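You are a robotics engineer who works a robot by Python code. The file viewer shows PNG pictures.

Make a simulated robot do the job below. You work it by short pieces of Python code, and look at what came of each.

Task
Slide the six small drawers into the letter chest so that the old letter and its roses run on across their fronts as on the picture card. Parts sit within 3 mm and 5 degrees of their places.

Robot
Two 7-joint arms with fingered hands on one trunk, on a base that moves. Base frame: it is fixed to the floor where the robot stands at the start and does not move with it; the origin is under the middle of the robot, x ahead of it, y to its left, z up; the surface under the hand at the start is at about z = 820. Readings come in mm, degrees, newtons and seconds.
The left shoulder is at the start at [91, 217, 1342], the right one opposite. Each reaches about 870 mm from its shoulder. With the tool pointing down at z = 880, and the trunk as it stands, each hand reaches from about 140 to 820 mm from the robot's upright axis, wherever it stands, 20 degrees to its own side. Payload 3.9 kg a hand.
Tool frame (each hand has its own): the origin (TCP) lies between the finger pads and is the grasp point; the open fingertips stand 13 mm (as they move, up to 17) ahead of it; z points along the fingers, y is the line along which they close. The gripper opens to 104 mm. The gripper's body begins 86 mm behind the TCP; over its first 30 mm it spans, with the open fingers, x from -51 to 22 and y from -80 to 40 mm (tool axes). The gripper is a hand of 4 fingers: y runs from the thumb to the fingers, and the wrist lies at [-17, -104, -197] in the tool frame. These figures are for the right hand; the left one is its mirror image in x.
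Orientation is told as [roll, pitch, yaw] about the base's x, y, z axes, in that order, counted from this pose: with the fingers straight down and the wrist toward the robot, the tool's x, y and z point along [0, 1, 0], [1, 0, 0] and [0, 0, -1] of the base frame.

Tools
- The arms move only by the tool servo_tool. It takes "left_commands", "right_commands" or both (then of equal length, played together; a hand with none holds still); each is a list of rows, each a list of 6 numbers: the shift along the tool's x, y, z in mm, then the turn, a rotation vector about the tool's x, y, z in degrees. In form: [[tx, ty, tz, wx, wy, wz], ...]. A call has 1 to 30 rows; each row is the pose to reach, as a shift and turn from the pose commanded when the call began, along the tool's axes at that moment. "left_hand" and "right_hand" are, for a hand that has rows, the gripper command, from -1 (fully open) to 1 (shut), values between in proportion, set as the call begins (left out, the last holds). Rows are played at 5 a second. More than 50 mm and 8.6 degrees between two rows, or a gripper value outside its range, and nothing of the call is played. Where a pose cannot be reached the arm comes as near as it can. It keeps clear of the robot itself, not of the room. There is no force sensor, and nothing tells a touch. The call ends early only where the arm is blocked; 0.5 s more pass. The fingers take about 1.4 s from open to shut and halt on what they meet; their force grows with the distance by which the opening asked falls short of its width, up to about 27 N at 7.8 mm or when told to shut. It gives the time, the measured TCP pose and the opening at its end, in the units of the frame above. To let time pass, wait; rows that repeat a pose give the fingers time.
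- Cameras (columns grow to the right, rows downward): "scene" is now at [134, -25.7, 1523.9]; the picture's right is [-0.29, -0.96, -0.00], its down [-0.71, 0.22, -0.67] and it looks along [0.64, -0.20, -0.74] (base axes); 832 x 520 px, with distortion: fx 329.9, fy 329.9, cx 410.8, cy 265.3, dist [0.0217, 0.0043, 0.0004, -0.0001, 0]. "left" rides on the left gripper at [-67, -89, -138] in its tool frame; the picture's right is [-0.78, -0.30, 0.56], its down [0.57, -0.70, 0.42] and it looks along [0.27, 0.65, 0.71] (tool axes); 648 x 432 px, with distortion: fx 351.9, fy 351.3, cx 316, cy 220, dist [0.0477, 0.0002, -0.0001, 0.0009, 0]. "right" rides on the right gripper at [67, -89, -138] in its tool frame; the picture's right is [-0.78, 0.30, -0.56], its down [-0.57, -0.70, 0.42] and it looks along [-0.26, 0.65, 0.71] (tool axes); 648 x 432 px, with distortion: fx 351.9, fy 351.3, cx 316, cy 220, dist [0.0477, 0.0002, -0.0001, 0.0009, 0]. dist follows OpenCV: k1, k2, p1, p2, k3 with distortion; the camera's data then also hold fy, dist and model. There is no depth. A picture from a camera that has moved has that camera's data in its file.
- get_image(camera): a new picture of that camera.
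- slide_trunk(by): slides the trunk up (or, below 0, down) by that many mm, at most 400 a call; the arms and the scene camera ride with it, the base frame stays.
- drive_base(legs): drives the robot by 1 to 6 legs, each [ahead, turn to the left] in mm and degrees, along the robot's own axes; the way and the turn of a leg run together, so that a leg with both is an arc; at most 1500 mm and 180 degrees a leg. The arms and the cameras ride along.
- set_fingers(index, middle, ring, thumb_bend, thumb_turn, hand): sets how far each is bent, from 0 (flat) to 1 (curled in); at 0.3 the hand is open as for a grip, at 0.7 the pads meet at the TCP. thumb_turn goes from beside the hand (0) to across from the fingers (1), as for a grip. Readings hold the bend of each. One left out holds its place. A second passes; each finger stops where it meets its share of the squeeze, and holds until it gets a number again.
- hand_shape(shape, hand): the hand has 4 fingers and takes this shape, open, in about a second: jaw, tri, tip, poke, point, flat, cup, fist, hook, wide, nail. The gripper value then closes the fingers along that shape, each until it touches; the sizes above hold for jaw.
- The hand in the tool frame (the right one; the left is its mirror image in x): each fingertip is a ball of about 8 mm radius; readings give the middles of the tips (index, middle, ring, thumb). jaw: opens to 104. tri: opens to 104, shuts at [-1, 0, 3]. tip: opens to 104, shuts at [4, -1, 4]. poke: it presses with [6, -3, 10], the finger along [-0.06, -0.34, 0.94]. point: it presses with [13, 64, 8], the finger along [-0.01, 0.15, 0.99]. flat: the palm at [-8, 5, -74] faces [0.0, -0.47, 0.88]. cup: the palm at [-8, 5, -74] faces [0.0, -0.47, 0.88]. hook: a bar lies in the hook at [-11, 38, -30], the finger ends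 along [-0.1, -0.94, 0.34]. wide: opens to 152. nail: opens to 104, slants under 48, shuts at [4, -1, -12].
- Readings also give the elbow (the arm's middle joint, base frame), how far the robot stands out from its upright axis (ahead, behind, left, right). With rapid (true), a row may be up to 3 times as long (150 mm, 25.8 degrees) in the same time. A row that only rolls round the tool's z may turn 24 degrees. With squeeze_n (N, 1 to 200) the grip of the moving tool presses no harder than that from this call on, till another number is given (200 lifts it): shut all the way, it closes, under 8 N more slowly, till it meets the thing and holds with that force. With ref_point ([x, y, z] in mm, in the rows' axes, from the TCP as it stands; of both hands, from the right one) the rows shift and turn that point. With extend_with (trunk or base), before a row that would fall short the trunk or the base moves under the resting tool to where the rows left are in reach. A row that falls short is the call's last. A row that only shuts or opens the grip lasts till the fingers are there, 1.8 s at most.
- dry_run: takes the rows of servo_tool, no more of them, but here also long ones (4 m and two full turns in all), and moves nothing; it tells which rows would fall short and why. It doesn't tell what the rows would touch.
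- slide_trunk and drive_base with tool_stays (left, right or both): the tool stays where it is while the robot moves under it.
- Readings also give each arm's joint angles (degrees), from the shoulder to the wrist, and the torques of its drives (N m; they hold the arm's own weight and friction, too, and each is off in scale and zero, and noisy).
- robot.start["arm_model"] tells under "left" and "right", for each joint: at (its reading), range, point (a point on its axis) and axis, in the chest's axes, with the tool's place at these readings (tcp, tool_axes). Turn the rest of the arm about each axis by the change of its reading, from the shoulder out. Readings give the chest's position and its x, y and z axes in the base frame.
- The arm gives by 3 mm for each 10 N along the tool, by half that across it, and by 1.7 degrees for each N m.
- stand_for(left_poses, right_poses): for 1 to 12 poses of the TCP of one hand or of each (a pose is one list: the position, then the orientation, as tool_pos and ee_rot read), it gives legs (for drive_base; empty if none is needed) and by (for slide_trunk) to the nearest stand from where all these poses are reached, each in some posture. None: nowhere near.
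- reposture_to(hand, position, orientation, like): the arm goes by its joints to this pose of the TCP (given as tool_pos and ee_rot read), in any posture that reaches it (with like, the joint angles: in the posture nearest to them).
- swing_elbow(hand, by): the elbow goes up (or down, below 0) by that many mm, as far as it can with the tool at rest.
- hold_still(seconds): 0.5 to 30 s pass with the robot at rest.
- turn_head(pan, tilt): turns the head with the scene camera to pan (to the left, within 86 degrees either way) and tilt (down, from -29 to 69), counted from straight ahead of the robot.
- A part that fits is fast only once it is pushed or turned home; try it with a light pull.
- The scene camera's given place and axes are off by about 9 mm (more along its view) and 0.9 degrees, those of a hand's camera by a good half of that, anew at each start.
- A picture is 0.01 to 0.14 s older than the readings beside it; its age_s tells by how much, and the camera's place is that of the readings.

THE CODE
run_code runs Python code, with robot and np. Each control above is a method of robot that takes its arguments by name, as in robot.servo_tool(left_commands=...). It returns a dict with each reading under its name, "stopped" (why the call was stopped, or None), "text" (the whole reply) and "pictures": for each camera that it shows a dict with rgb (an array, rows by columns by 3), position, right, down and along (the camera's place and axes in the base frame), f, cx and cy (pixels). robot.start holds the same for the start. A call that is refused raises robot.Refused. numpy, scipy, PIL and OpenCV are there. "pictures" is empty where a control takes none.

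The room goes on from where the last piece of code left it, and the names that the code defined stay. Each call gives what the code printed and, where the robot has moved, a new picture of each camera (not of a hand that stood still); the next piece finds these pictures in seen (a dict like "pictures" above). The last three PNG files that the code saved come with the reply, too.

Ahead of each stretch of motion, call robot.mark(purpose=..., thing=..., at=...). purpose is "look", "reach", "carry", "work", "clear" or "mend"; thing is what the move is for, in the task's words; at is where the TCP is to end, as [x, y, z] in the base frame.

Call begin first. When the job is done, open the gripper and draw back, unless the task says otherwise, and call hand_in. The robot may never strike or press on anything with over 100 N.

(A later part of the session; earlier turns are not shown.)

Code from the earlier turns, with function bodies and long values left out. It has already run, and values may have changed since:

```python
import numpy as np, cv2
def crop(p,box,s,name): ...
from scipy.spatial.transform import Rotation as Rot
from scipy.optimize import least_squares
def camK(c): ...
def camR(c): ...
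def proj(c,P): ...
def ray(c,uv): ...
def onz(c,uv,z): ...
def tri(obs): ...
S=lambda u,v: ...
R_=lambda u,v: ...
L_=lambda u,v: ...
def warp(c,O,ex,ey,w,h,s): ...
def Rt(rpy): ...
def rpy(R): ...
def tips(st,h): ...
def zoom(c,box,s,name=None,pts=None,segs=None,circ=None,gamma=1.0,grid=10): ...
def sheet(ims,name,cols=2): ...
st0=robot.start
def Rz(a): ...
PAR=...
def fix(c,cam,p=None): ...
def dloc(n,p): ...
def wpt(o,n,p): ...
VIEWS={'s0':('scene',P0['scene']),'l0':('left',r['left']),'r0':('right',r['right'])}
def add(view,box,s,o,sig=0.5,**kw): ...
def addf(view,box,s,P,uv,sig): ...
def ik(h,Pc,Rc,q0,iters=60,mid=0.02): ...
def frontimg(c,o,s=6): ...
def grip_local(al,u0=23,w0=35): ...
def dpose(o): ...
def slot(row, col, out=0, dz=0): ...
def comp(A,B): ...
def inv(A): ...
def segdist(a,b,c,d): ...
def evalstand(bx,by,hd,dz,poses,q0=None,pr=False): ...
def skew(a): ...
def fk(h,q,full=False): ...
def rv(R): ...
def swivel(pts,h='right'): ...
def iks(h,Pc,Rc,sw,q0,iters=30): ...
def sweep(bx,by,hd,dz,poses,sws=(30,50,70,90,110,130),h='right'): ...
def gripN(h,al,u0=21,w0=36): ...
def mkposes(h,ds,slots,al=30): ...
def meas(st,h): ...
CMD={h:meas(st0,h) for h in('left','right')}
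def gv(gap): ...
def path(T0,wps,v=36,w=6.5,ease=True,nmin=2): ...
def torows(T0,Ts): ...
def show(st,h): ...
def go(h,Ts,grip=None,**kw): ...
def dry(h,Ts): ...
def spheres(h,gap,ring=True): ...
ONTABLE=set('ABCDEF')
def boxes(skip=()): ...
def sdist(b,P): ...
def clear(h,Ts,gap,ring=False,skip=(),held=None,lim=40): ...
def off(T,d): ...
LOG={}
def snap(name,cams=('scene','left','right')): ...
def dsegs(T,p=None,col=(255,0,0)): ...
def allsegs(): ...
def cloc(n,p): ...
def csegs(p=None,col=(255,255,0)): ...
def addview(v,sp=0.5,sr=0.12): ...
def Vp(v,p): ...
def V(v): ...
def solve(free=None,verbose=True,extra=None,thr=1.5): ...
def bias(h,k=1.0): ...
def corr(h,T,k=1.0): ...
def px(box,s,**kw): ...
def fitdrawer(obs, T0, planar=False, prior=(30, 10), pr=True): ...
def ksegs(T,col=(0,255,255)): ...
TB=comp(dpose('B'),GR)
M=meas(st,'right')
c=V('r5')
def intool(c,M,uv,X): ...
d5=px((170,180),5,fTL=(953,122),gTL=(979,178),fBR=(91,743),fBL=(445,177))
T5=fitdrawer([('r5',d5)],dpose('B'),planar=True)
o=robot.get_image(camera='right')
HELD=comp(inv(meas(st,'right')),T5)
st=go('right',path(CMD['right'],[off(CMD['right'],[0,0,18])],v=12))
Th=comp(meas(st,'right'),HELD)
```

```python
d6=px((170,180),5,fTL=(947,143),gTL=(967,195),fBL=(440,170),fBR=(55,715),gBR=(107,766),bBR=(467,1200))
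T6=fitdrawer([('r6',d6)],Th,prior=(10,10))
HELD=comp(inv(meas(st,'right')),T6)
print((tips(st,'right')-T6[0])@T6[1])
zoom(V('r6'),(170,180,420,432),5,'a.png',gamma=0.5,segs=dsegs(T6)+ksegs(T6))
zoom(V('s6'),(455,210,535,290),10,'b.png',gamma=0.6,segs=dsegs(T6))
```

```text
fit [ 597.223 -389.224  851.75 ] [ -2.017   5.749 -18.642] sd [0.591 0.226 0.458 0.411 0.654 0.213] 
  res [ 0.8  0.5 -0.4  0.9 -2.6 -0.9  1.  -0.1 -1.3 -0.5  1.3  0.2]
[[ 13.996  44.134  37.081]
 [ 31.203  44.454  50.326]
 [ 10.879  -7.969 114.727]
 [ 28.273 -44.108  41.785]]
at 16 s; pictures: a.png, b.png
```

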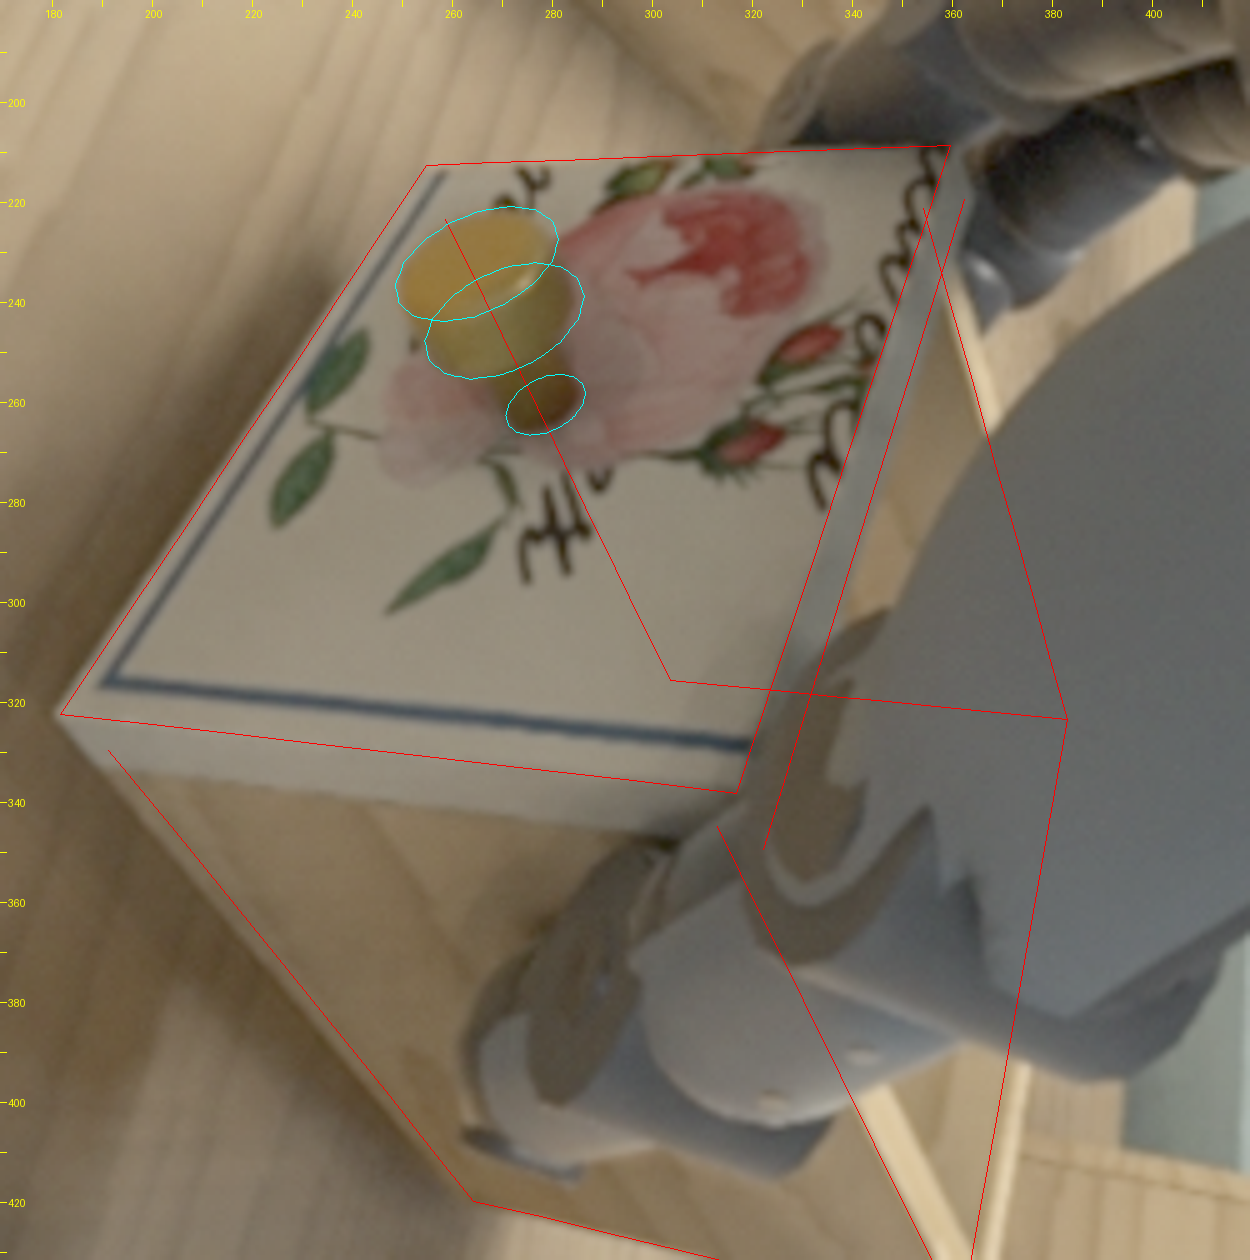

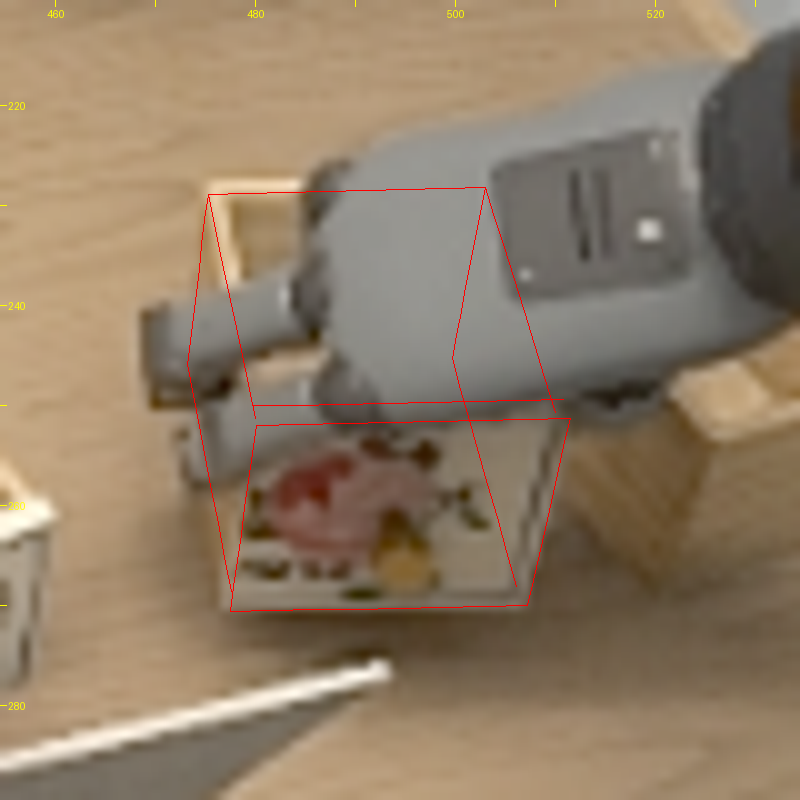

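```python
def fitdrawer(obs,T0,planar=False,prior=(30,10),pr=True,lines=(),tp=None):
    # obs: (view,{name:uv}); lines: (view,nameA,nameB,[uv..]); tp: fingertips (world) that touch the sides
    def mk(x):
        if planar: return T0[0]+np.array([x[0],x[1],0]),Rz(x[2])@T0[1]
        return T0[0]+x[:3],Rot.from_rotvec(np.radians(x[3:])).as_matrix()@T0[1]
    def L(n): return dloc(n,PAR) if isinstance(n,str) else np.asarray(n,float)
    def res(x):
        T=mk(x); o=[]
        for v,d in obs:
            o.append(((proj(V(v),[T[0]+T[1]@L(n) for n in d])-np.array(list(d.values())))/0.6).ravel())
        for v,a,b,uvs in lines:
            c=V(v); A,B=T[0]+T[1]@L(a)-c['position'],T[0]+T[1]@L(b)-c['position']; n=np.cross(A,B); n/=np.linalg.norm(n)
            o.append(np.array([ray(c,uv)@n*c['f']/0.6 for uv in uvs]))
        o.append(x/(np.array([prior[0]]*2+[prior[1]]) if planar else np.array([prior[0]]*3+[prior[1]]*3)))
        return np.concatenate(o)
    so=least_squares(lambda y:res(y-1),np.ones(3 if planar else 6),loss='soft_l1',f_scale=2,diff_step=1e-4); T=mk(so.x-1)
    if pr: print('fit',T[0],Rot.from_matrix(T[1]).as_euler('xyz',degrees=True),'sd',np.sqrt(np.diag(np.linalg.inv(so.jac.T@so.jac))),'\n  res',np.round(so.fun[:-len(so.x)]*0.6,1))
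    return T
def pl(box,s,*uvs): return [np.array([box[0]+u/s-0.5,box[1]+v/s-0.5]) for u,v in uvs]
T6=fitdrawer([('r6',d6),('s6',px((455,210),10,bTL=(207,183)))],T6,prior=(10,10),lines=[('r6','bTL','bTR',pl((170,180),5,(1029,1075),(997,1255)))])
HELD=comp(inv(meas(st,'right')),T6)
def spheres(h,gap,ring=False):
    g=gap/2+8; S=[]
    for n,x in(('idx',11),('mid',-11))+((('ring',-34),) if ring else ()):
        S+=[(n,x,g,4,8),(n,x,0.8*g+8,-16,9),(n,x,0.55*g+(26 if n=='mid' else 18),-40,10),(n,x,24,-75,13)]
    if not ring: S+=[('ringc',-33,15,-33,10),('ringc',-31,-8,-45,10),('ringc',-35,24,-72,14)]
    S+=[('th',0,-g,2,9),('th',0,-0.75*g-10,-17,11),('th',0,-0.3*g-25,-45,14),('th',0,-32,-72,17),
        ('palm',-13,0,-105,37),('palm',-13,-35,-125,38),('palm',-17,-68,-150,42),('wrist',-17,-104,-197,50),('cam',71.4,-100,-150,14),('cam',75.3,-110,-161,15),('cam',42,-96,-160,12)]
    A=np.array([s[1:] for s in S],float)
    if h=='left': A[:,0]*=-1
    return [s[0] for s in S],A
def tool_for(Td): return comp(Td,inv(HELD))
ONTABLE.discard('B')
pre=corr('right',tool_for(slot(0,2,106,3.3)),0.5)
c0=CMD['right']
w1=tool_for((np.array([618,-372,915.]),Rz(-10))); w2=tool_for((np.array([634,-230,922.]),Rz(-3))); w3=tool_for(slot(0,2,107,14)); w3=off(w3,[0,-6,0])
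pth=path(c0,[w1,w2,w3,pre],v=30); print(len(pth),rpy(pre[1]))
clear('right',pth,74,held=HELD,lim=60); dry('right',pth);
```

```text
fit [ 598.621 -388.977  851.048] [ -0.475   3.606 -18.477] sd [0.486 0.208 0.395 0.334 0.457 0.212] 
  res [ 0.6 -0.1 -0.   0.3 -0.7 -0.1  0.8  0.1 -1.1 -0.4  5.8  0.4  0.6  0.1 -0.5 -0.9]
13 [-33.811  -0.228  92.165]
clearance {'chest': (7.0, 'held', 8), 'top': (50.7, 'held', 8), 'card': (26.9, 'cam', 12), 'table': (24.0, 'held', 0), 'A': (16.9, 'held', 9), 'Aknob': (49.6, 'held', 4), 'C': (9.6, 'held', 0), 'Cknob': (38.7, 'held', 0)}
every row is in reach
right fingertips at the last pose, as now bent (base frame): [[652.0, -90.0, 925.0], [670.0, -90.0, 937.0], [651.0, -139.0, 1002.0], [664.0, -178.0, 931.0]]
at 16 s; pictures: scene
```

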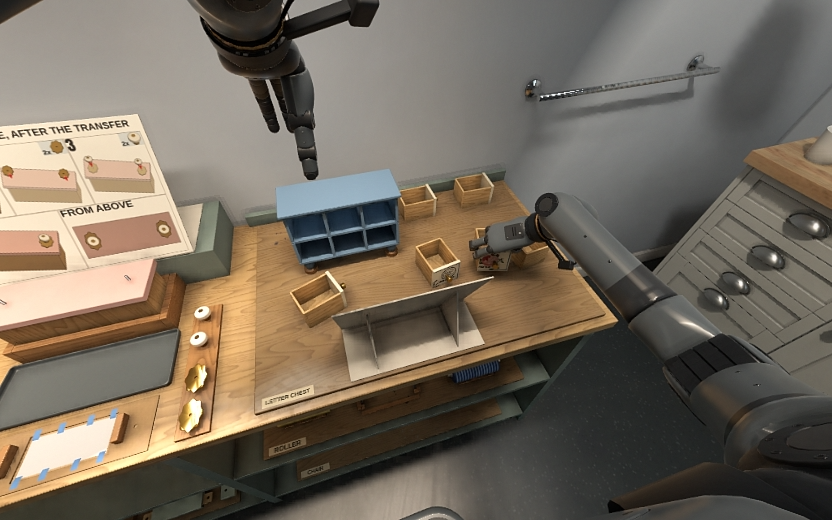

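```python
w2=tool_for((np.array([629,-232,922.]),Rz(-3))); w3=off(tool_for(slot(0,2,109,14)),[0,-6,0])
pth=path(c0,[w1,w2,w3,pre],v=28)
clear('right',pth,74,held=HELD,lim=30)
st=go('right',pth,grip=1,squeeze_n=16)
snap('7')
Th=comp(meas(st,'right'),HELD)
zoom(V('r7'),(160,100,560,432),3.5,'a.png',gamma=0.5,segs=dsegs(Th)+csegs())
zoom(V('s7'),(340,180,460,300),9,'b.png',gamma=0.6,segs=dsegs(Th)+csegs())
zoom(V('l7'),(420,130,600,310),6,'c.png',gamma=0.6,segs=dsegs(Th)+csegs())
```

```text
clearance {'chest': (7.7, 'held', 13), 'card': (26.9, 'cam', 13), 'table': (22.8, 'held', 0), 'A': (15.8, 'held', 10), 'C': (9.4, 'held', 0)}
t=19.0 stopped=None pos=[ 661.  -131.9  934.3] rpy=[-33.8, 0.0, 92.2] err=[ 1.263 -0.094  0.422] roterr=[-0.228  0.002  0.035] gap=79.3
  q=[26.4, 29.4, -25.7, 87.4, 62.0, -55.5, -80.7] elbow=[229.7, -340.9, 1106.4] chest=[-0.4, 0.6, 1323.2] tips=[[10.6, 42.0, 5.0], [-11.1, 41.4, 4.4], [-29.6, -4.9, -64.1], [0.2, -46.9, 3.9]]
at 19 s; pictures: scene, right, a.png, b.png, c.png
```

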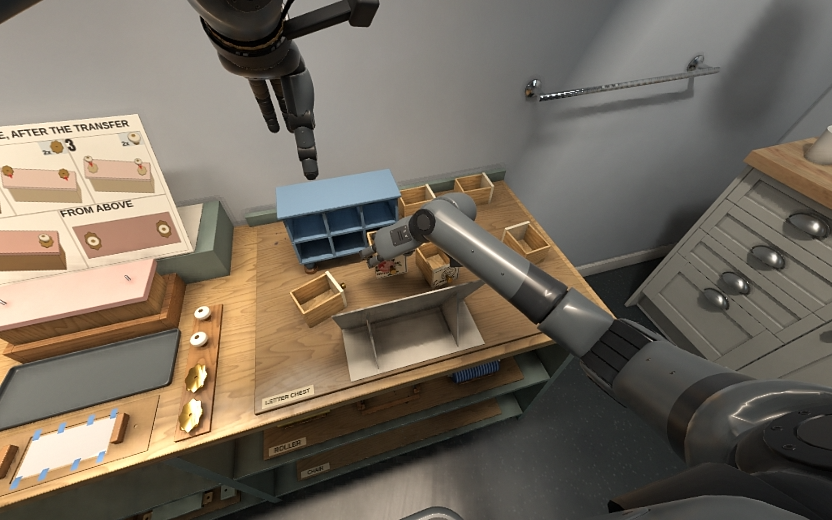

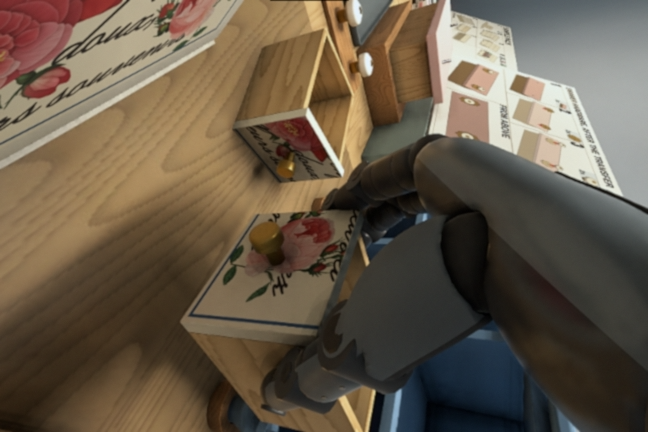

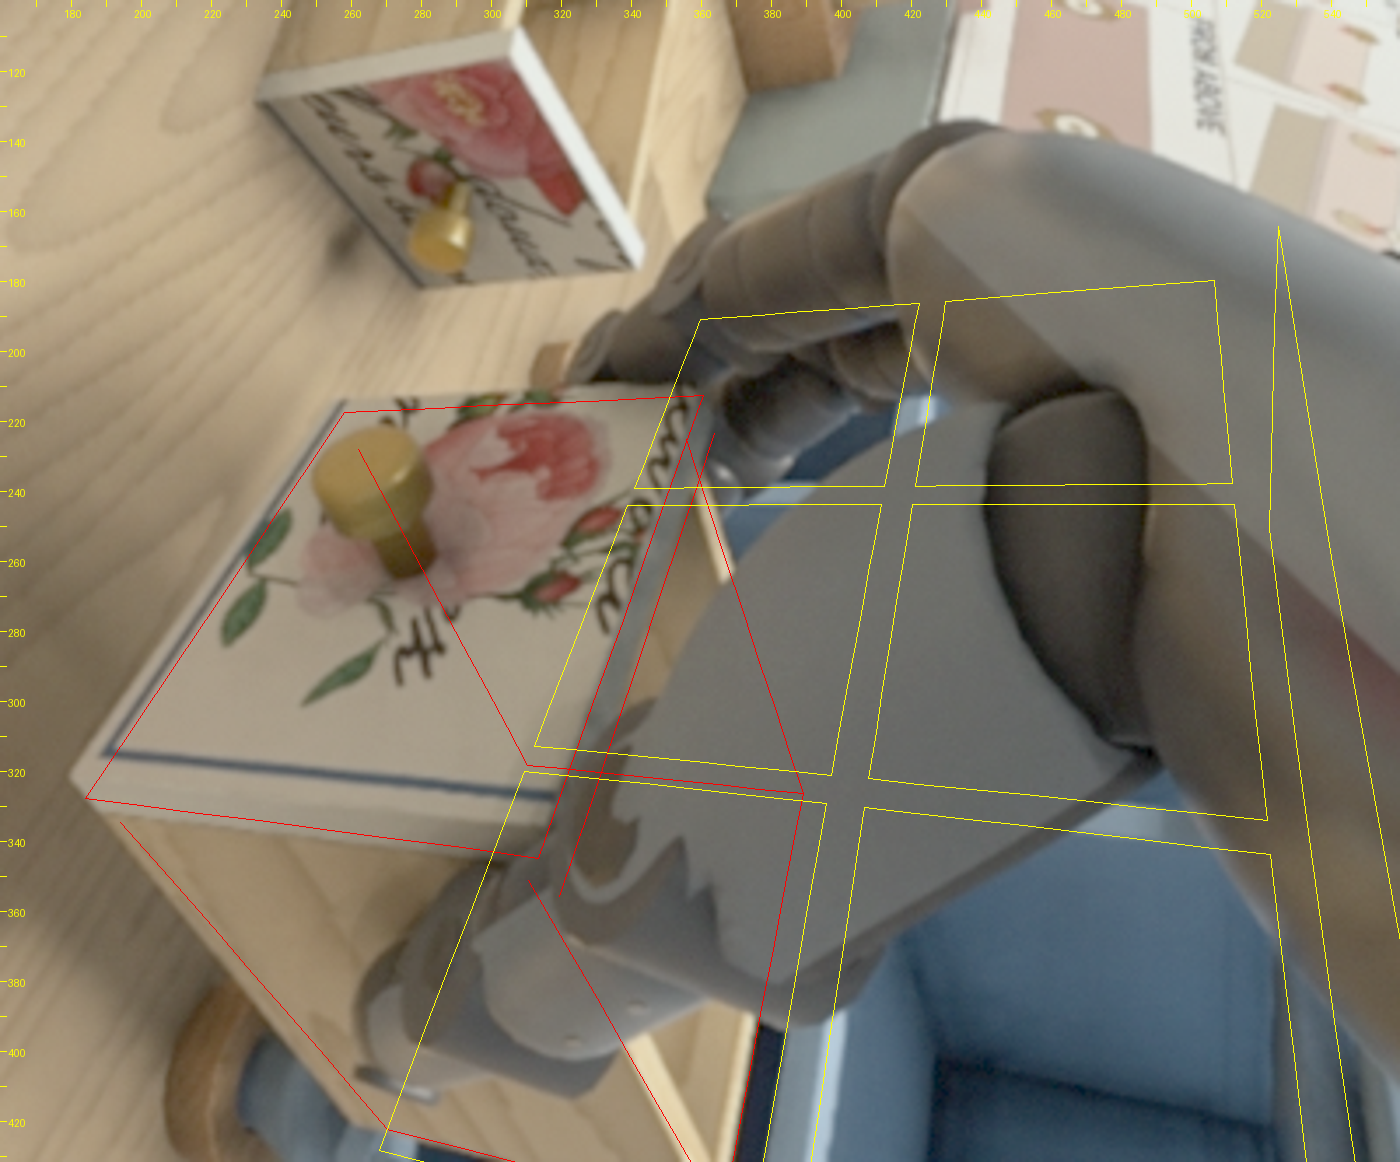

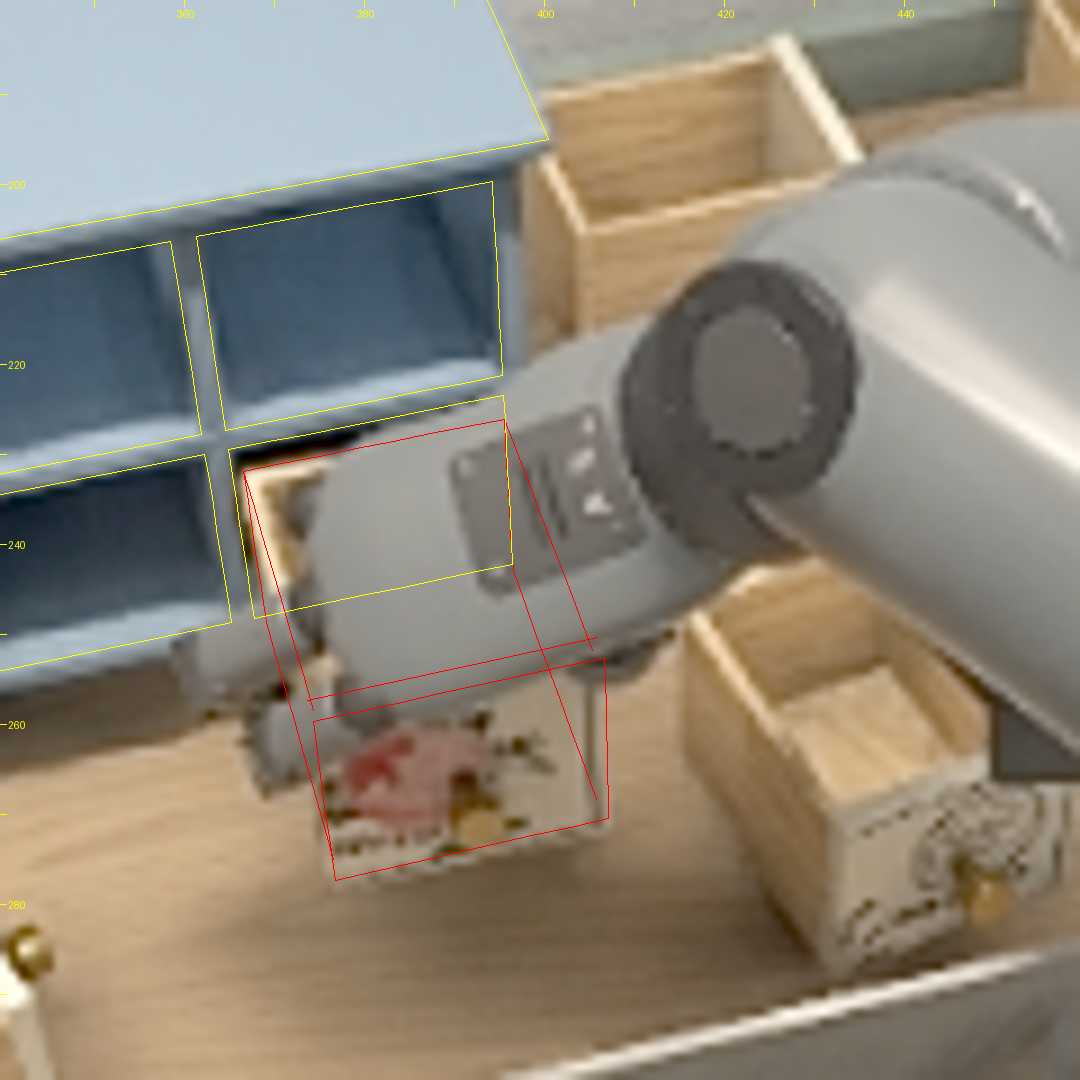

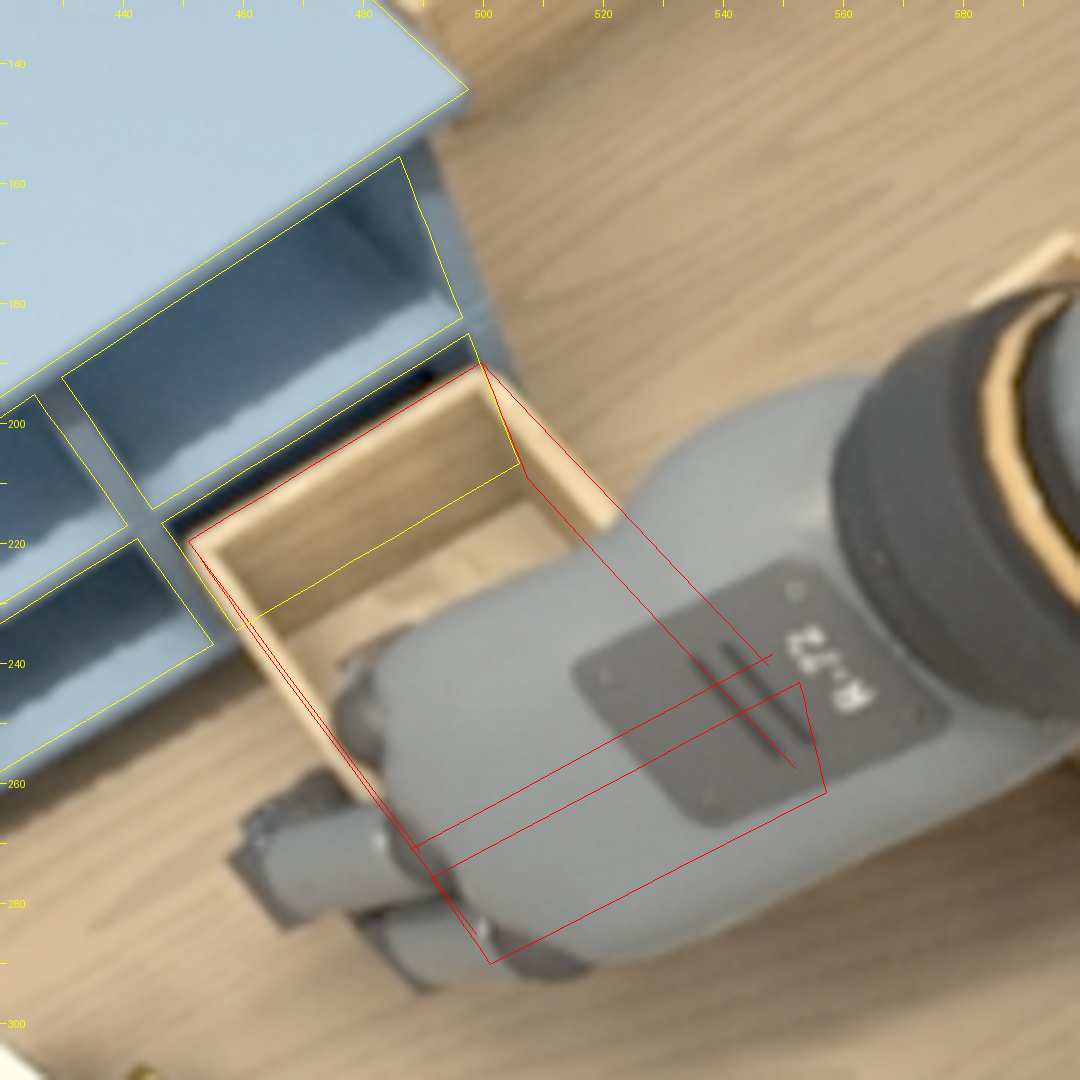

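```python
LOG['0']=st0
for k in '01234567':
    M=meas(LOG[k],'right'); c=VIEWS['r'+k][1]
    print(k,M[1].T@(c['position']-M[0]),np.degrees(rv((camR(c)@M[1]).T@(camR(VIEWS['r0'][1])@meas(st0,'right')[1]))),c['age_s'])
zoom(V('r7'),(170,180,420,432),5,'a.png',gamma=0.5)
zoom(V('l7'),(435,170,535,270),10,'c.png',gamma=0.6)
```

```text
0 [  66.4  -87.3 -138.1] [0. 0. 0.] 0.126
1 [  67.207  -89.153 -136.65 ] [-0.145 -0.024 -0.01 ] 0.094
2 [  65.918  -89.719 -137.805] [-0.204 -0.001 -0.014] 0.107
3 [  65.703  -89.843 -137.911] [-0.202  0.032 -0.106] 0.1
4 [  67.268  -89.408 -137.898] [-0.17  -0.08   0.047] 0.108
5 [  67.072  -89.509 -137.783] [-0.187 -0.054 -0.037] 0.113
6 [  65.784  -90.541 -136.8  ] [-0.156  0.141 -0.086] 0.111
7 [  68.814  -89.213 -138.488] [-0.005  0.01   0.208] 0.114
at 19 s; pictures: a.png, c.png
```

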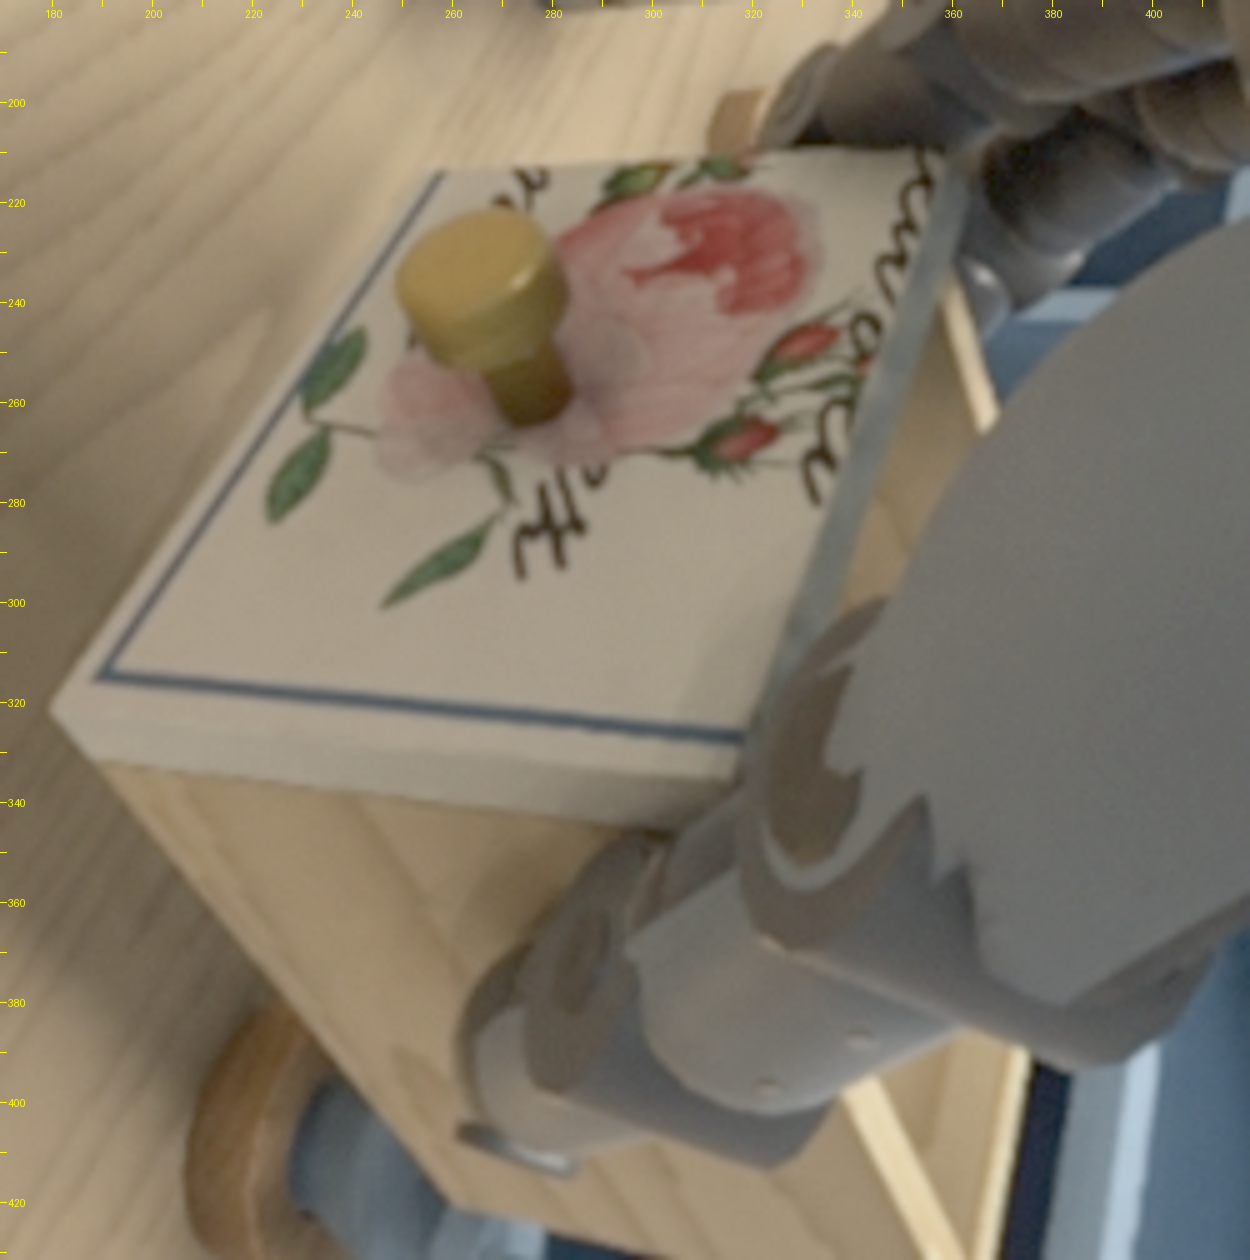

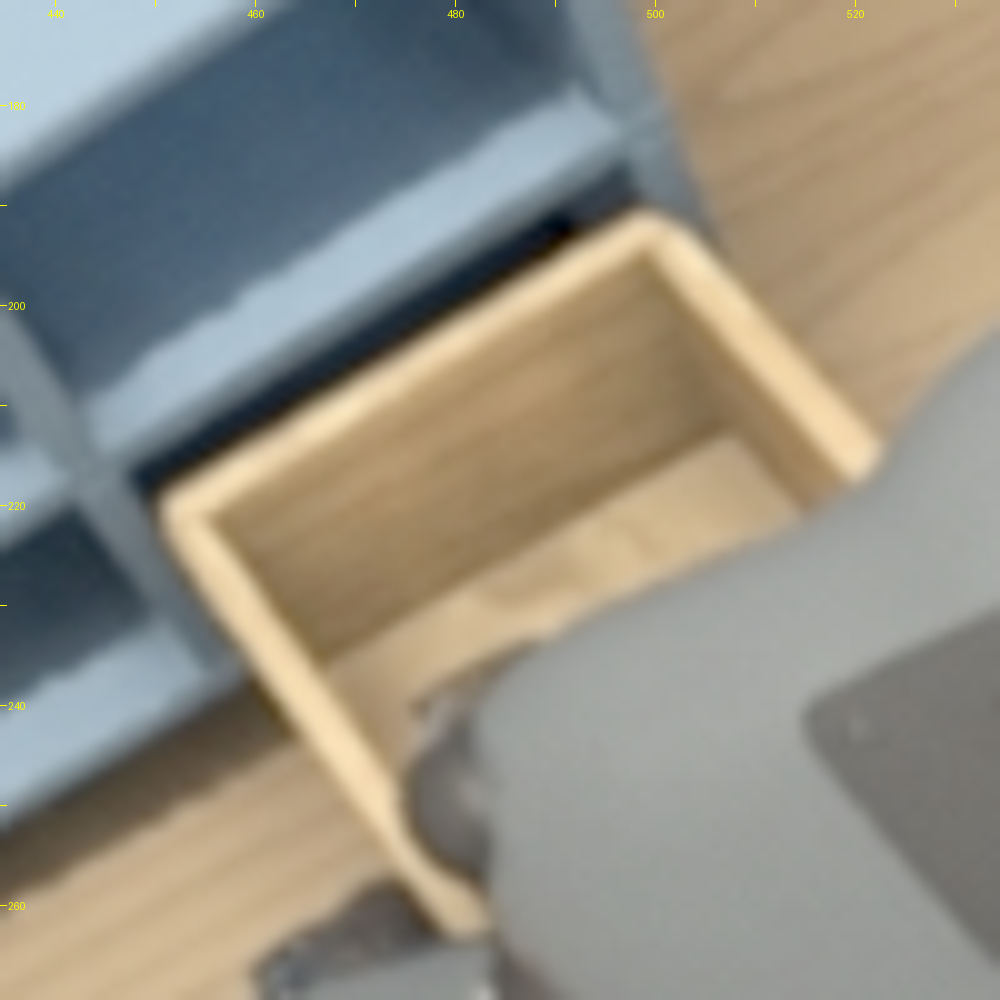

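```python
def samepose(v,v0):
    c=dict(VIEWS[v0][1]); c['rgb']=VIEWS[v][1]['rgb']; VIEWS[v]=(VIEWS[v][0],c)
    for a in('rx','ry','rz','tx','ty','tz'):
        if 'v'+v0+a in PAR: PAR['v'+v+a]=PAR['v'+v0+a]
samepose('l7','l0'); samepose('s7','s0')
def joint(T0,pts=(),lines=(),cpts=(),clines=(),vfree=(),prior=(10,5),sp=0.8,sr=0.15,pr=True):
    # drawer pose and small pose corrections of the views in vfree, chest held fixed
    def L(n): return dloc(n,PAR) if isinstance(n,str) else np.asarray(n,float)
    def Cw(n): return wpt('chest',n,PAR) if isinstance(n,str) else np.array([PAR['cx'],PAR['cy'],PAR['cz']])+Rz(PAR['cth'])@np.asarray(n,float)
    names=('rx','ry','rz','tx','ty','tz')
    def mk(x):
        p=dict(PAR)
        for i,v in enumerate(vfree): p.update({'v'+v+a:x[6+6*i+j] for j,a in enumerate(names)})
        return (T0[0]+x[:3],Rot.from_rotvec(np.radians(x[3:6])).as_matrix()@T0[1]),p
    def lres(c,A,B,uvs):
        n=np.cross(A-c['position'],B-c['position']); n/=np.linalg.norm(n); return np.array([ray(c,uv)@n*c['f']/0.6 for uv in uvs])
    def res(x):
        T,p=mk(x); o=[]
        for v,d in pts: o.append(((proj(Vp(v,p),[T[0]+T[1]@L(n) for n in d])-np.array(list(d.values())))/0.6).ravel())
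        for v,a,b,uvs in lines: o.append(lres(Vp(v,p),T[0]+T[1]@L(a),T[0]+T[1]@L(b),uvs))
        for v,d in cpts: o.append(((proj(Vp(v,p),[Cw(n) for n in d])-np.array(list(d.values())))/0.6).ravel())
        for v,a,b,uvs in clines: o.append(lres(Vp(v,p),Cw(a),Cw(b),uvs))
        o.append(x/np.array([prior[0]]*3+[prior[1]]*3+([sr]*3+[sp]*3)*len(vfree)))
        return np.concatenate(o)
    n=6+6*len(vfree)
    so=least_squares(lambda y:res(y-1),np.ones(n),loss='soft_l1',f_scale=2,diff_step=1e-4); T,p=mk(so.x-1); PAR.update(p)
    if pr: print('sd',np.sqrt(np.diag(np.linalg.inv(so.jac.T@so.jac)))[:6],'views',so.x[6:]-1,'\n  res',np.round(so.fun[:-n]*0.6,1))
    return T
def rel(T,row,col):
    Q=comp(inv(slot(row,col)),T); print('front',Q[0],'rear',Q[0]+Q[1]@[PAR['L'],0,0],'rpy',Rot.from_matrix(Q[1]).as_euler('xyz',degrees=True)); return Q
b=(170,180)
T7=joint(Th,pts=[('r7',px(b,5,fTL=(945,145),gTL=(965,195),fBL=(430,172),fBR=(49,711),gBR=(100,760))),('l7',px((435,170),10,bTL=(158,502),bTR=(652,208))),('s7',px((340,180),9,bTL=(243,472),fBL=(335,880),fBR=(607,818)))],
 lines=[('r7','bTL','bTR',pl(b,5,(1031,1055),(999,1255))),('l7',(8,36.56,59.7),'bTL',pl((435,170),10,(330,770),(420,900))),('l7',(8,-36.56,59.7),'bTR',pl((435,170),10,(865,425))),
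        ('r7',(8,-36.56,0),'bBR',pl(b,5,(280,990),(440,1190))),('r7','bBR','bTR',pl(b,5,(560,1226),(680,1251))),('r7','fBR','fTR',pl(b,5,(700,776)))],
 clines=[('r7','o02TL','o02TR',pl(b,5,(1070,1070),(1044,1255))),('r7','o12BL','o12BR',pl(b,5,(1118,1065),(1091,1255))),('r7','o00BR','o00TR',pl(b,5,(1100,291))),('r7','o01BL','o01TL',pl(b,5,(1060,321)))],
 vfree=['r7'])
rel(T7,0,2); rel(Th,0,2)
zoom(V('r7'),(170,180,540,432),3.6,'a.png',gamma=0.5,segs=dsegs(T7)+csegs())
```

```text
sd [0.563 0.483 0.573 0.346 0.369 0.225] views [-0.015  0.09  -0.029  1.335  0.379  1.699] 
  res [ 0.3 -1.  -0.5  0.   0.1  0.1  1.3  0.2 -0.5  0.4  0.5  0.3  0.4  0.2 -0.   0.  -0.6  0.3 -0.2  0.4 -0.6 -1.1 -1.3 -1.3  1.1  2.8  3.  -1.2 -1.7 -0.  -1.3
 -2.3  1.4  1.1 -0.5  0.3]
front [-106.105    1.107    4.766] rear [-7.989 -1.265  4.731] rpy [-1.178  0.02  -1.385]
front [-104.65    -0.488    3.982] rear [-6.506 -0.568  3.944] rpy [-0.12   0.022 -0.047]
at 19 s; pictures: a.png
```

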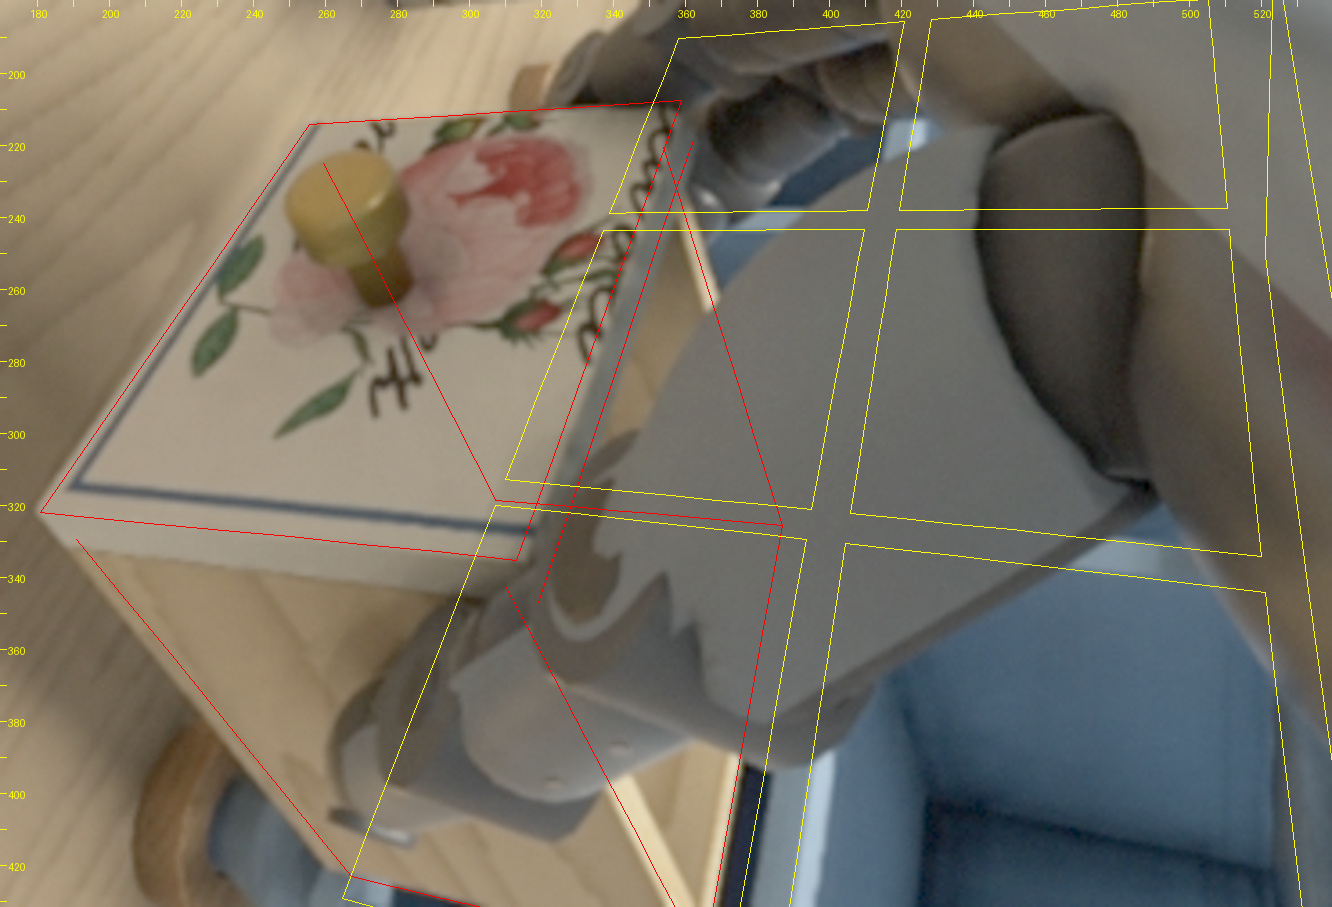

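```python
HELD=comp(inv(CMD['right']),T7)
def tsl(row,col,out,dz,dy=0,yaw=0,roll=0,pitch=0):
    O,R=slot(row,col,out,dz); return tool_for((O+R@[0,dy,0],R@Rot.from_euler('xyz',[roll,pitch,yaw],degrees=True).as_matrix()))
ins=[tsl(0,2,o,dz,0.4,-0.3,-0.4) for o,dz in((104,3.7),(100,3.5),(93,3.3),(83,3),(72,2.6),(61,2.2),(52,1.6),(46,1.0),(44,0.7))]
clear('right',ins,74,lim=40)
st=go('right',ins)
snap('8'); samepose('l8','l0'); samepose('s8','s0')
Th=comp(CMD['right'],HELD)
zoom(V('r8'),(160,100,560,432),3,'a.png',gamma=0.5,segs=dsegs(Th)+csegs())
zoom(V('l8'),(420,130,600,310),5,'c.png',gamma=0.6,segs=dsegs(Th)+csegs())
print(st['right_joint torques'],LOG['7']['right_joint torques'])
```

```text
clearance {'chest': (3.0, 'ringc', 8), 'top': (21.3, 'ringc', 8), 'card': (29.6, 'cam', 0), 'A': (37.3, 'th', 5)}
t=21.3 stopped=None pos=[ 721.  -133.5  931.5] rpy=[-34.2, -1.3, 93.0] err=[-0.733  1.145  1.656] roterr=[ 0.315 -0.279 -0.257] gap=76.9
  q=[39.1, 24.8, -25.1, 65.8, 70.6, -54.7, -92.9] elbow=[287.3, -309.1, 1136.8] chest=[-0.6, 0.7, 1322.3] tips=[[10.6, 42.0, 5.0], [-11.1, 39.7, 3.6], [-29.6, -4.9, -64.1], [0.2, -46.9, 3.9]]
[16.4, 5.39, 5.13, 6.23, -0.34, 0.42, 0.01] [14.76, 4.87, 7.17, 7.49, -0.22, 0.6, -0.01]
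at 21 s; pictures: scene, right, a.png, c.png
```

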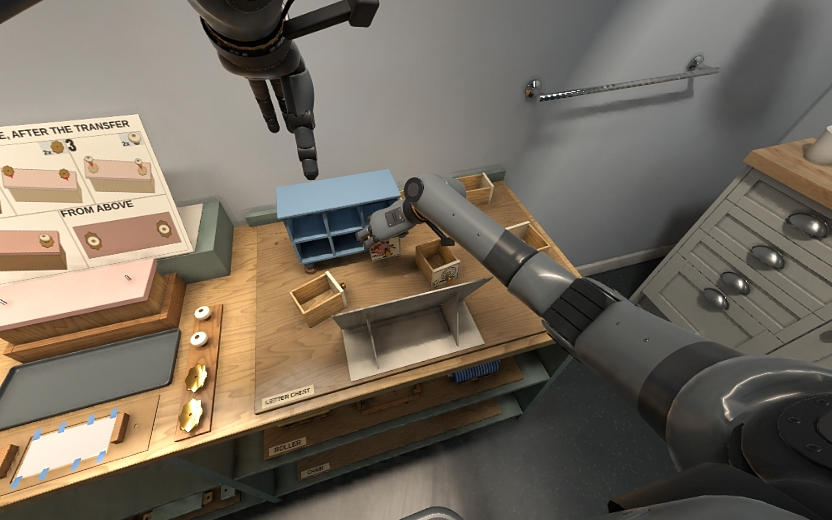

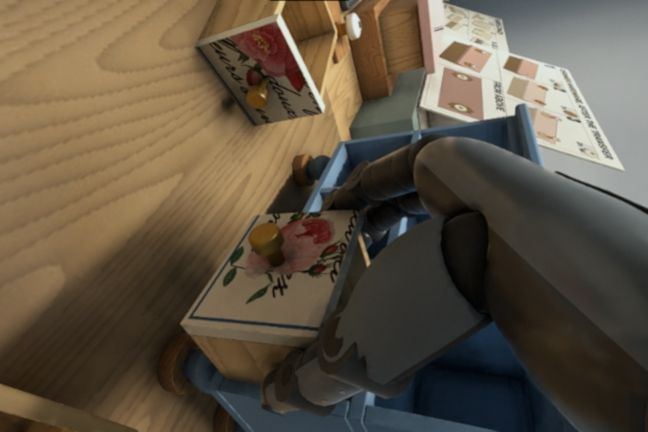

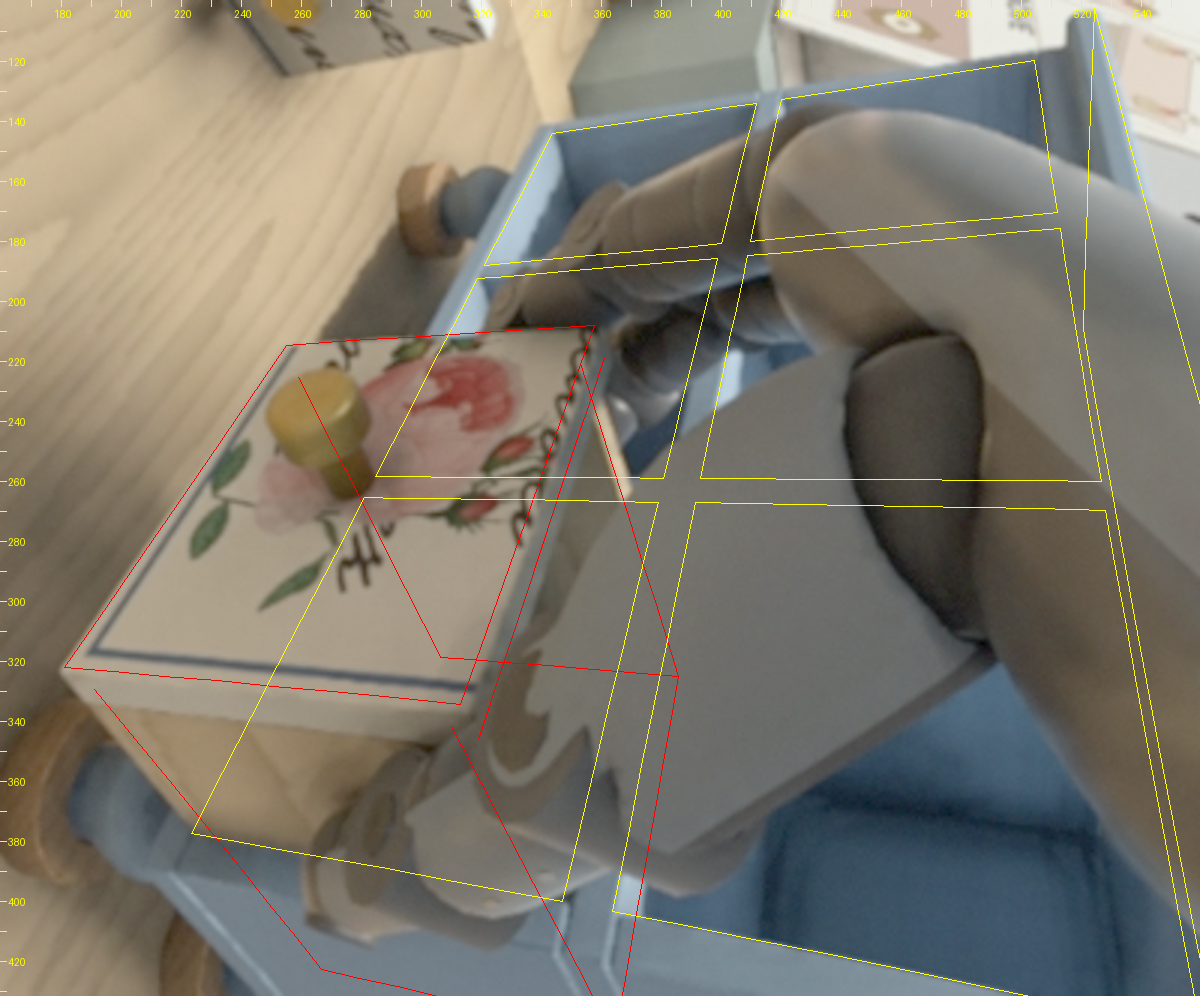

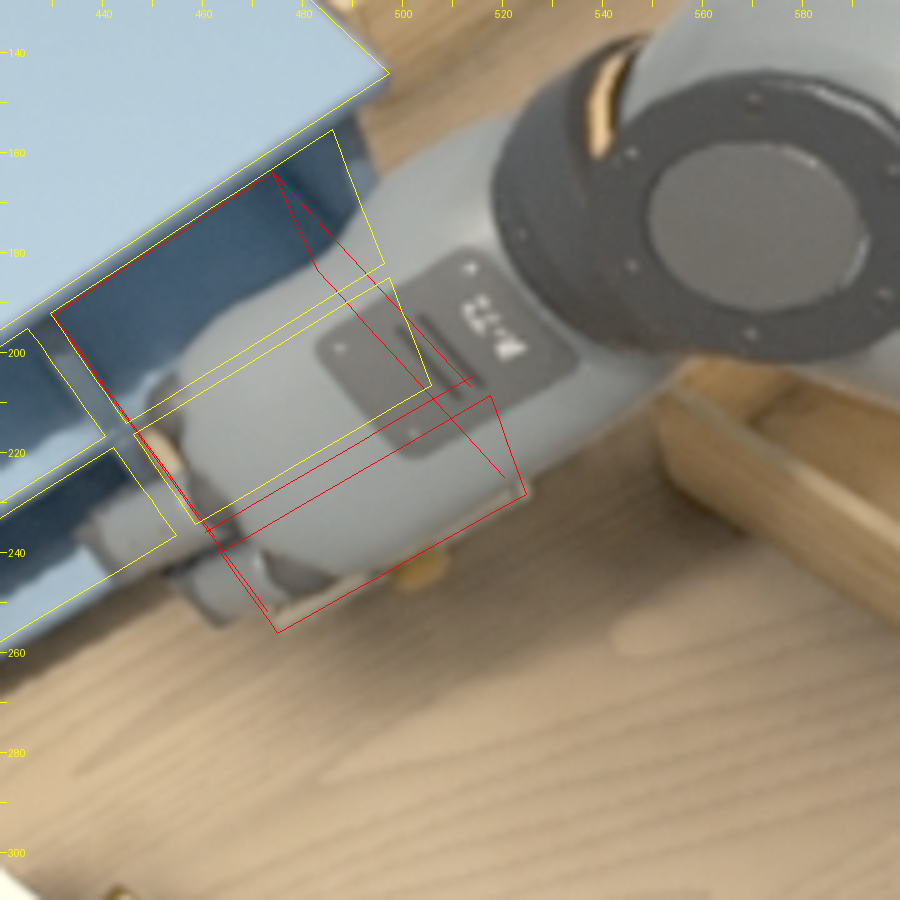

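```python
robot.mark(purpose='clear',thing='drawer with the pink rose',at=[float(a) for a in CMD['right'][0]])
st=go('right',[CMD['right']]*2,grip=gv(98))
snap('9'); samepose('l9','l0'); samepose('s9','s0')
zoom(V('r9'),(160,100,560,432),3,'a.png',gamma=0.5,segs=dsegs(Th)+csegs())
```

```text
t=23.4 stopped=None pos=[ 721.7 -133.9  930.2] rpy=[-34.1, -1.0, 93.1] err=[-0.033  0.745  0.356] roterr=[ 0.01  -0.196 -0.155] gap=94.4
  q=[39.1, 24.8, -25.3, 65.9, 70.4, -54.7, -92.8] elbow=[287.3, -309.1, 1136.8] chest=[-0.2, 0.7, 1322.3] tips=[[12.2, 54.6, 3.8], [-11.1, 53.5, 4.0], [-29.9, -7.1, -57.5], [-0.4, -54.6, 2.2]]
at 23 s; pictures: scene, right, a.png
```

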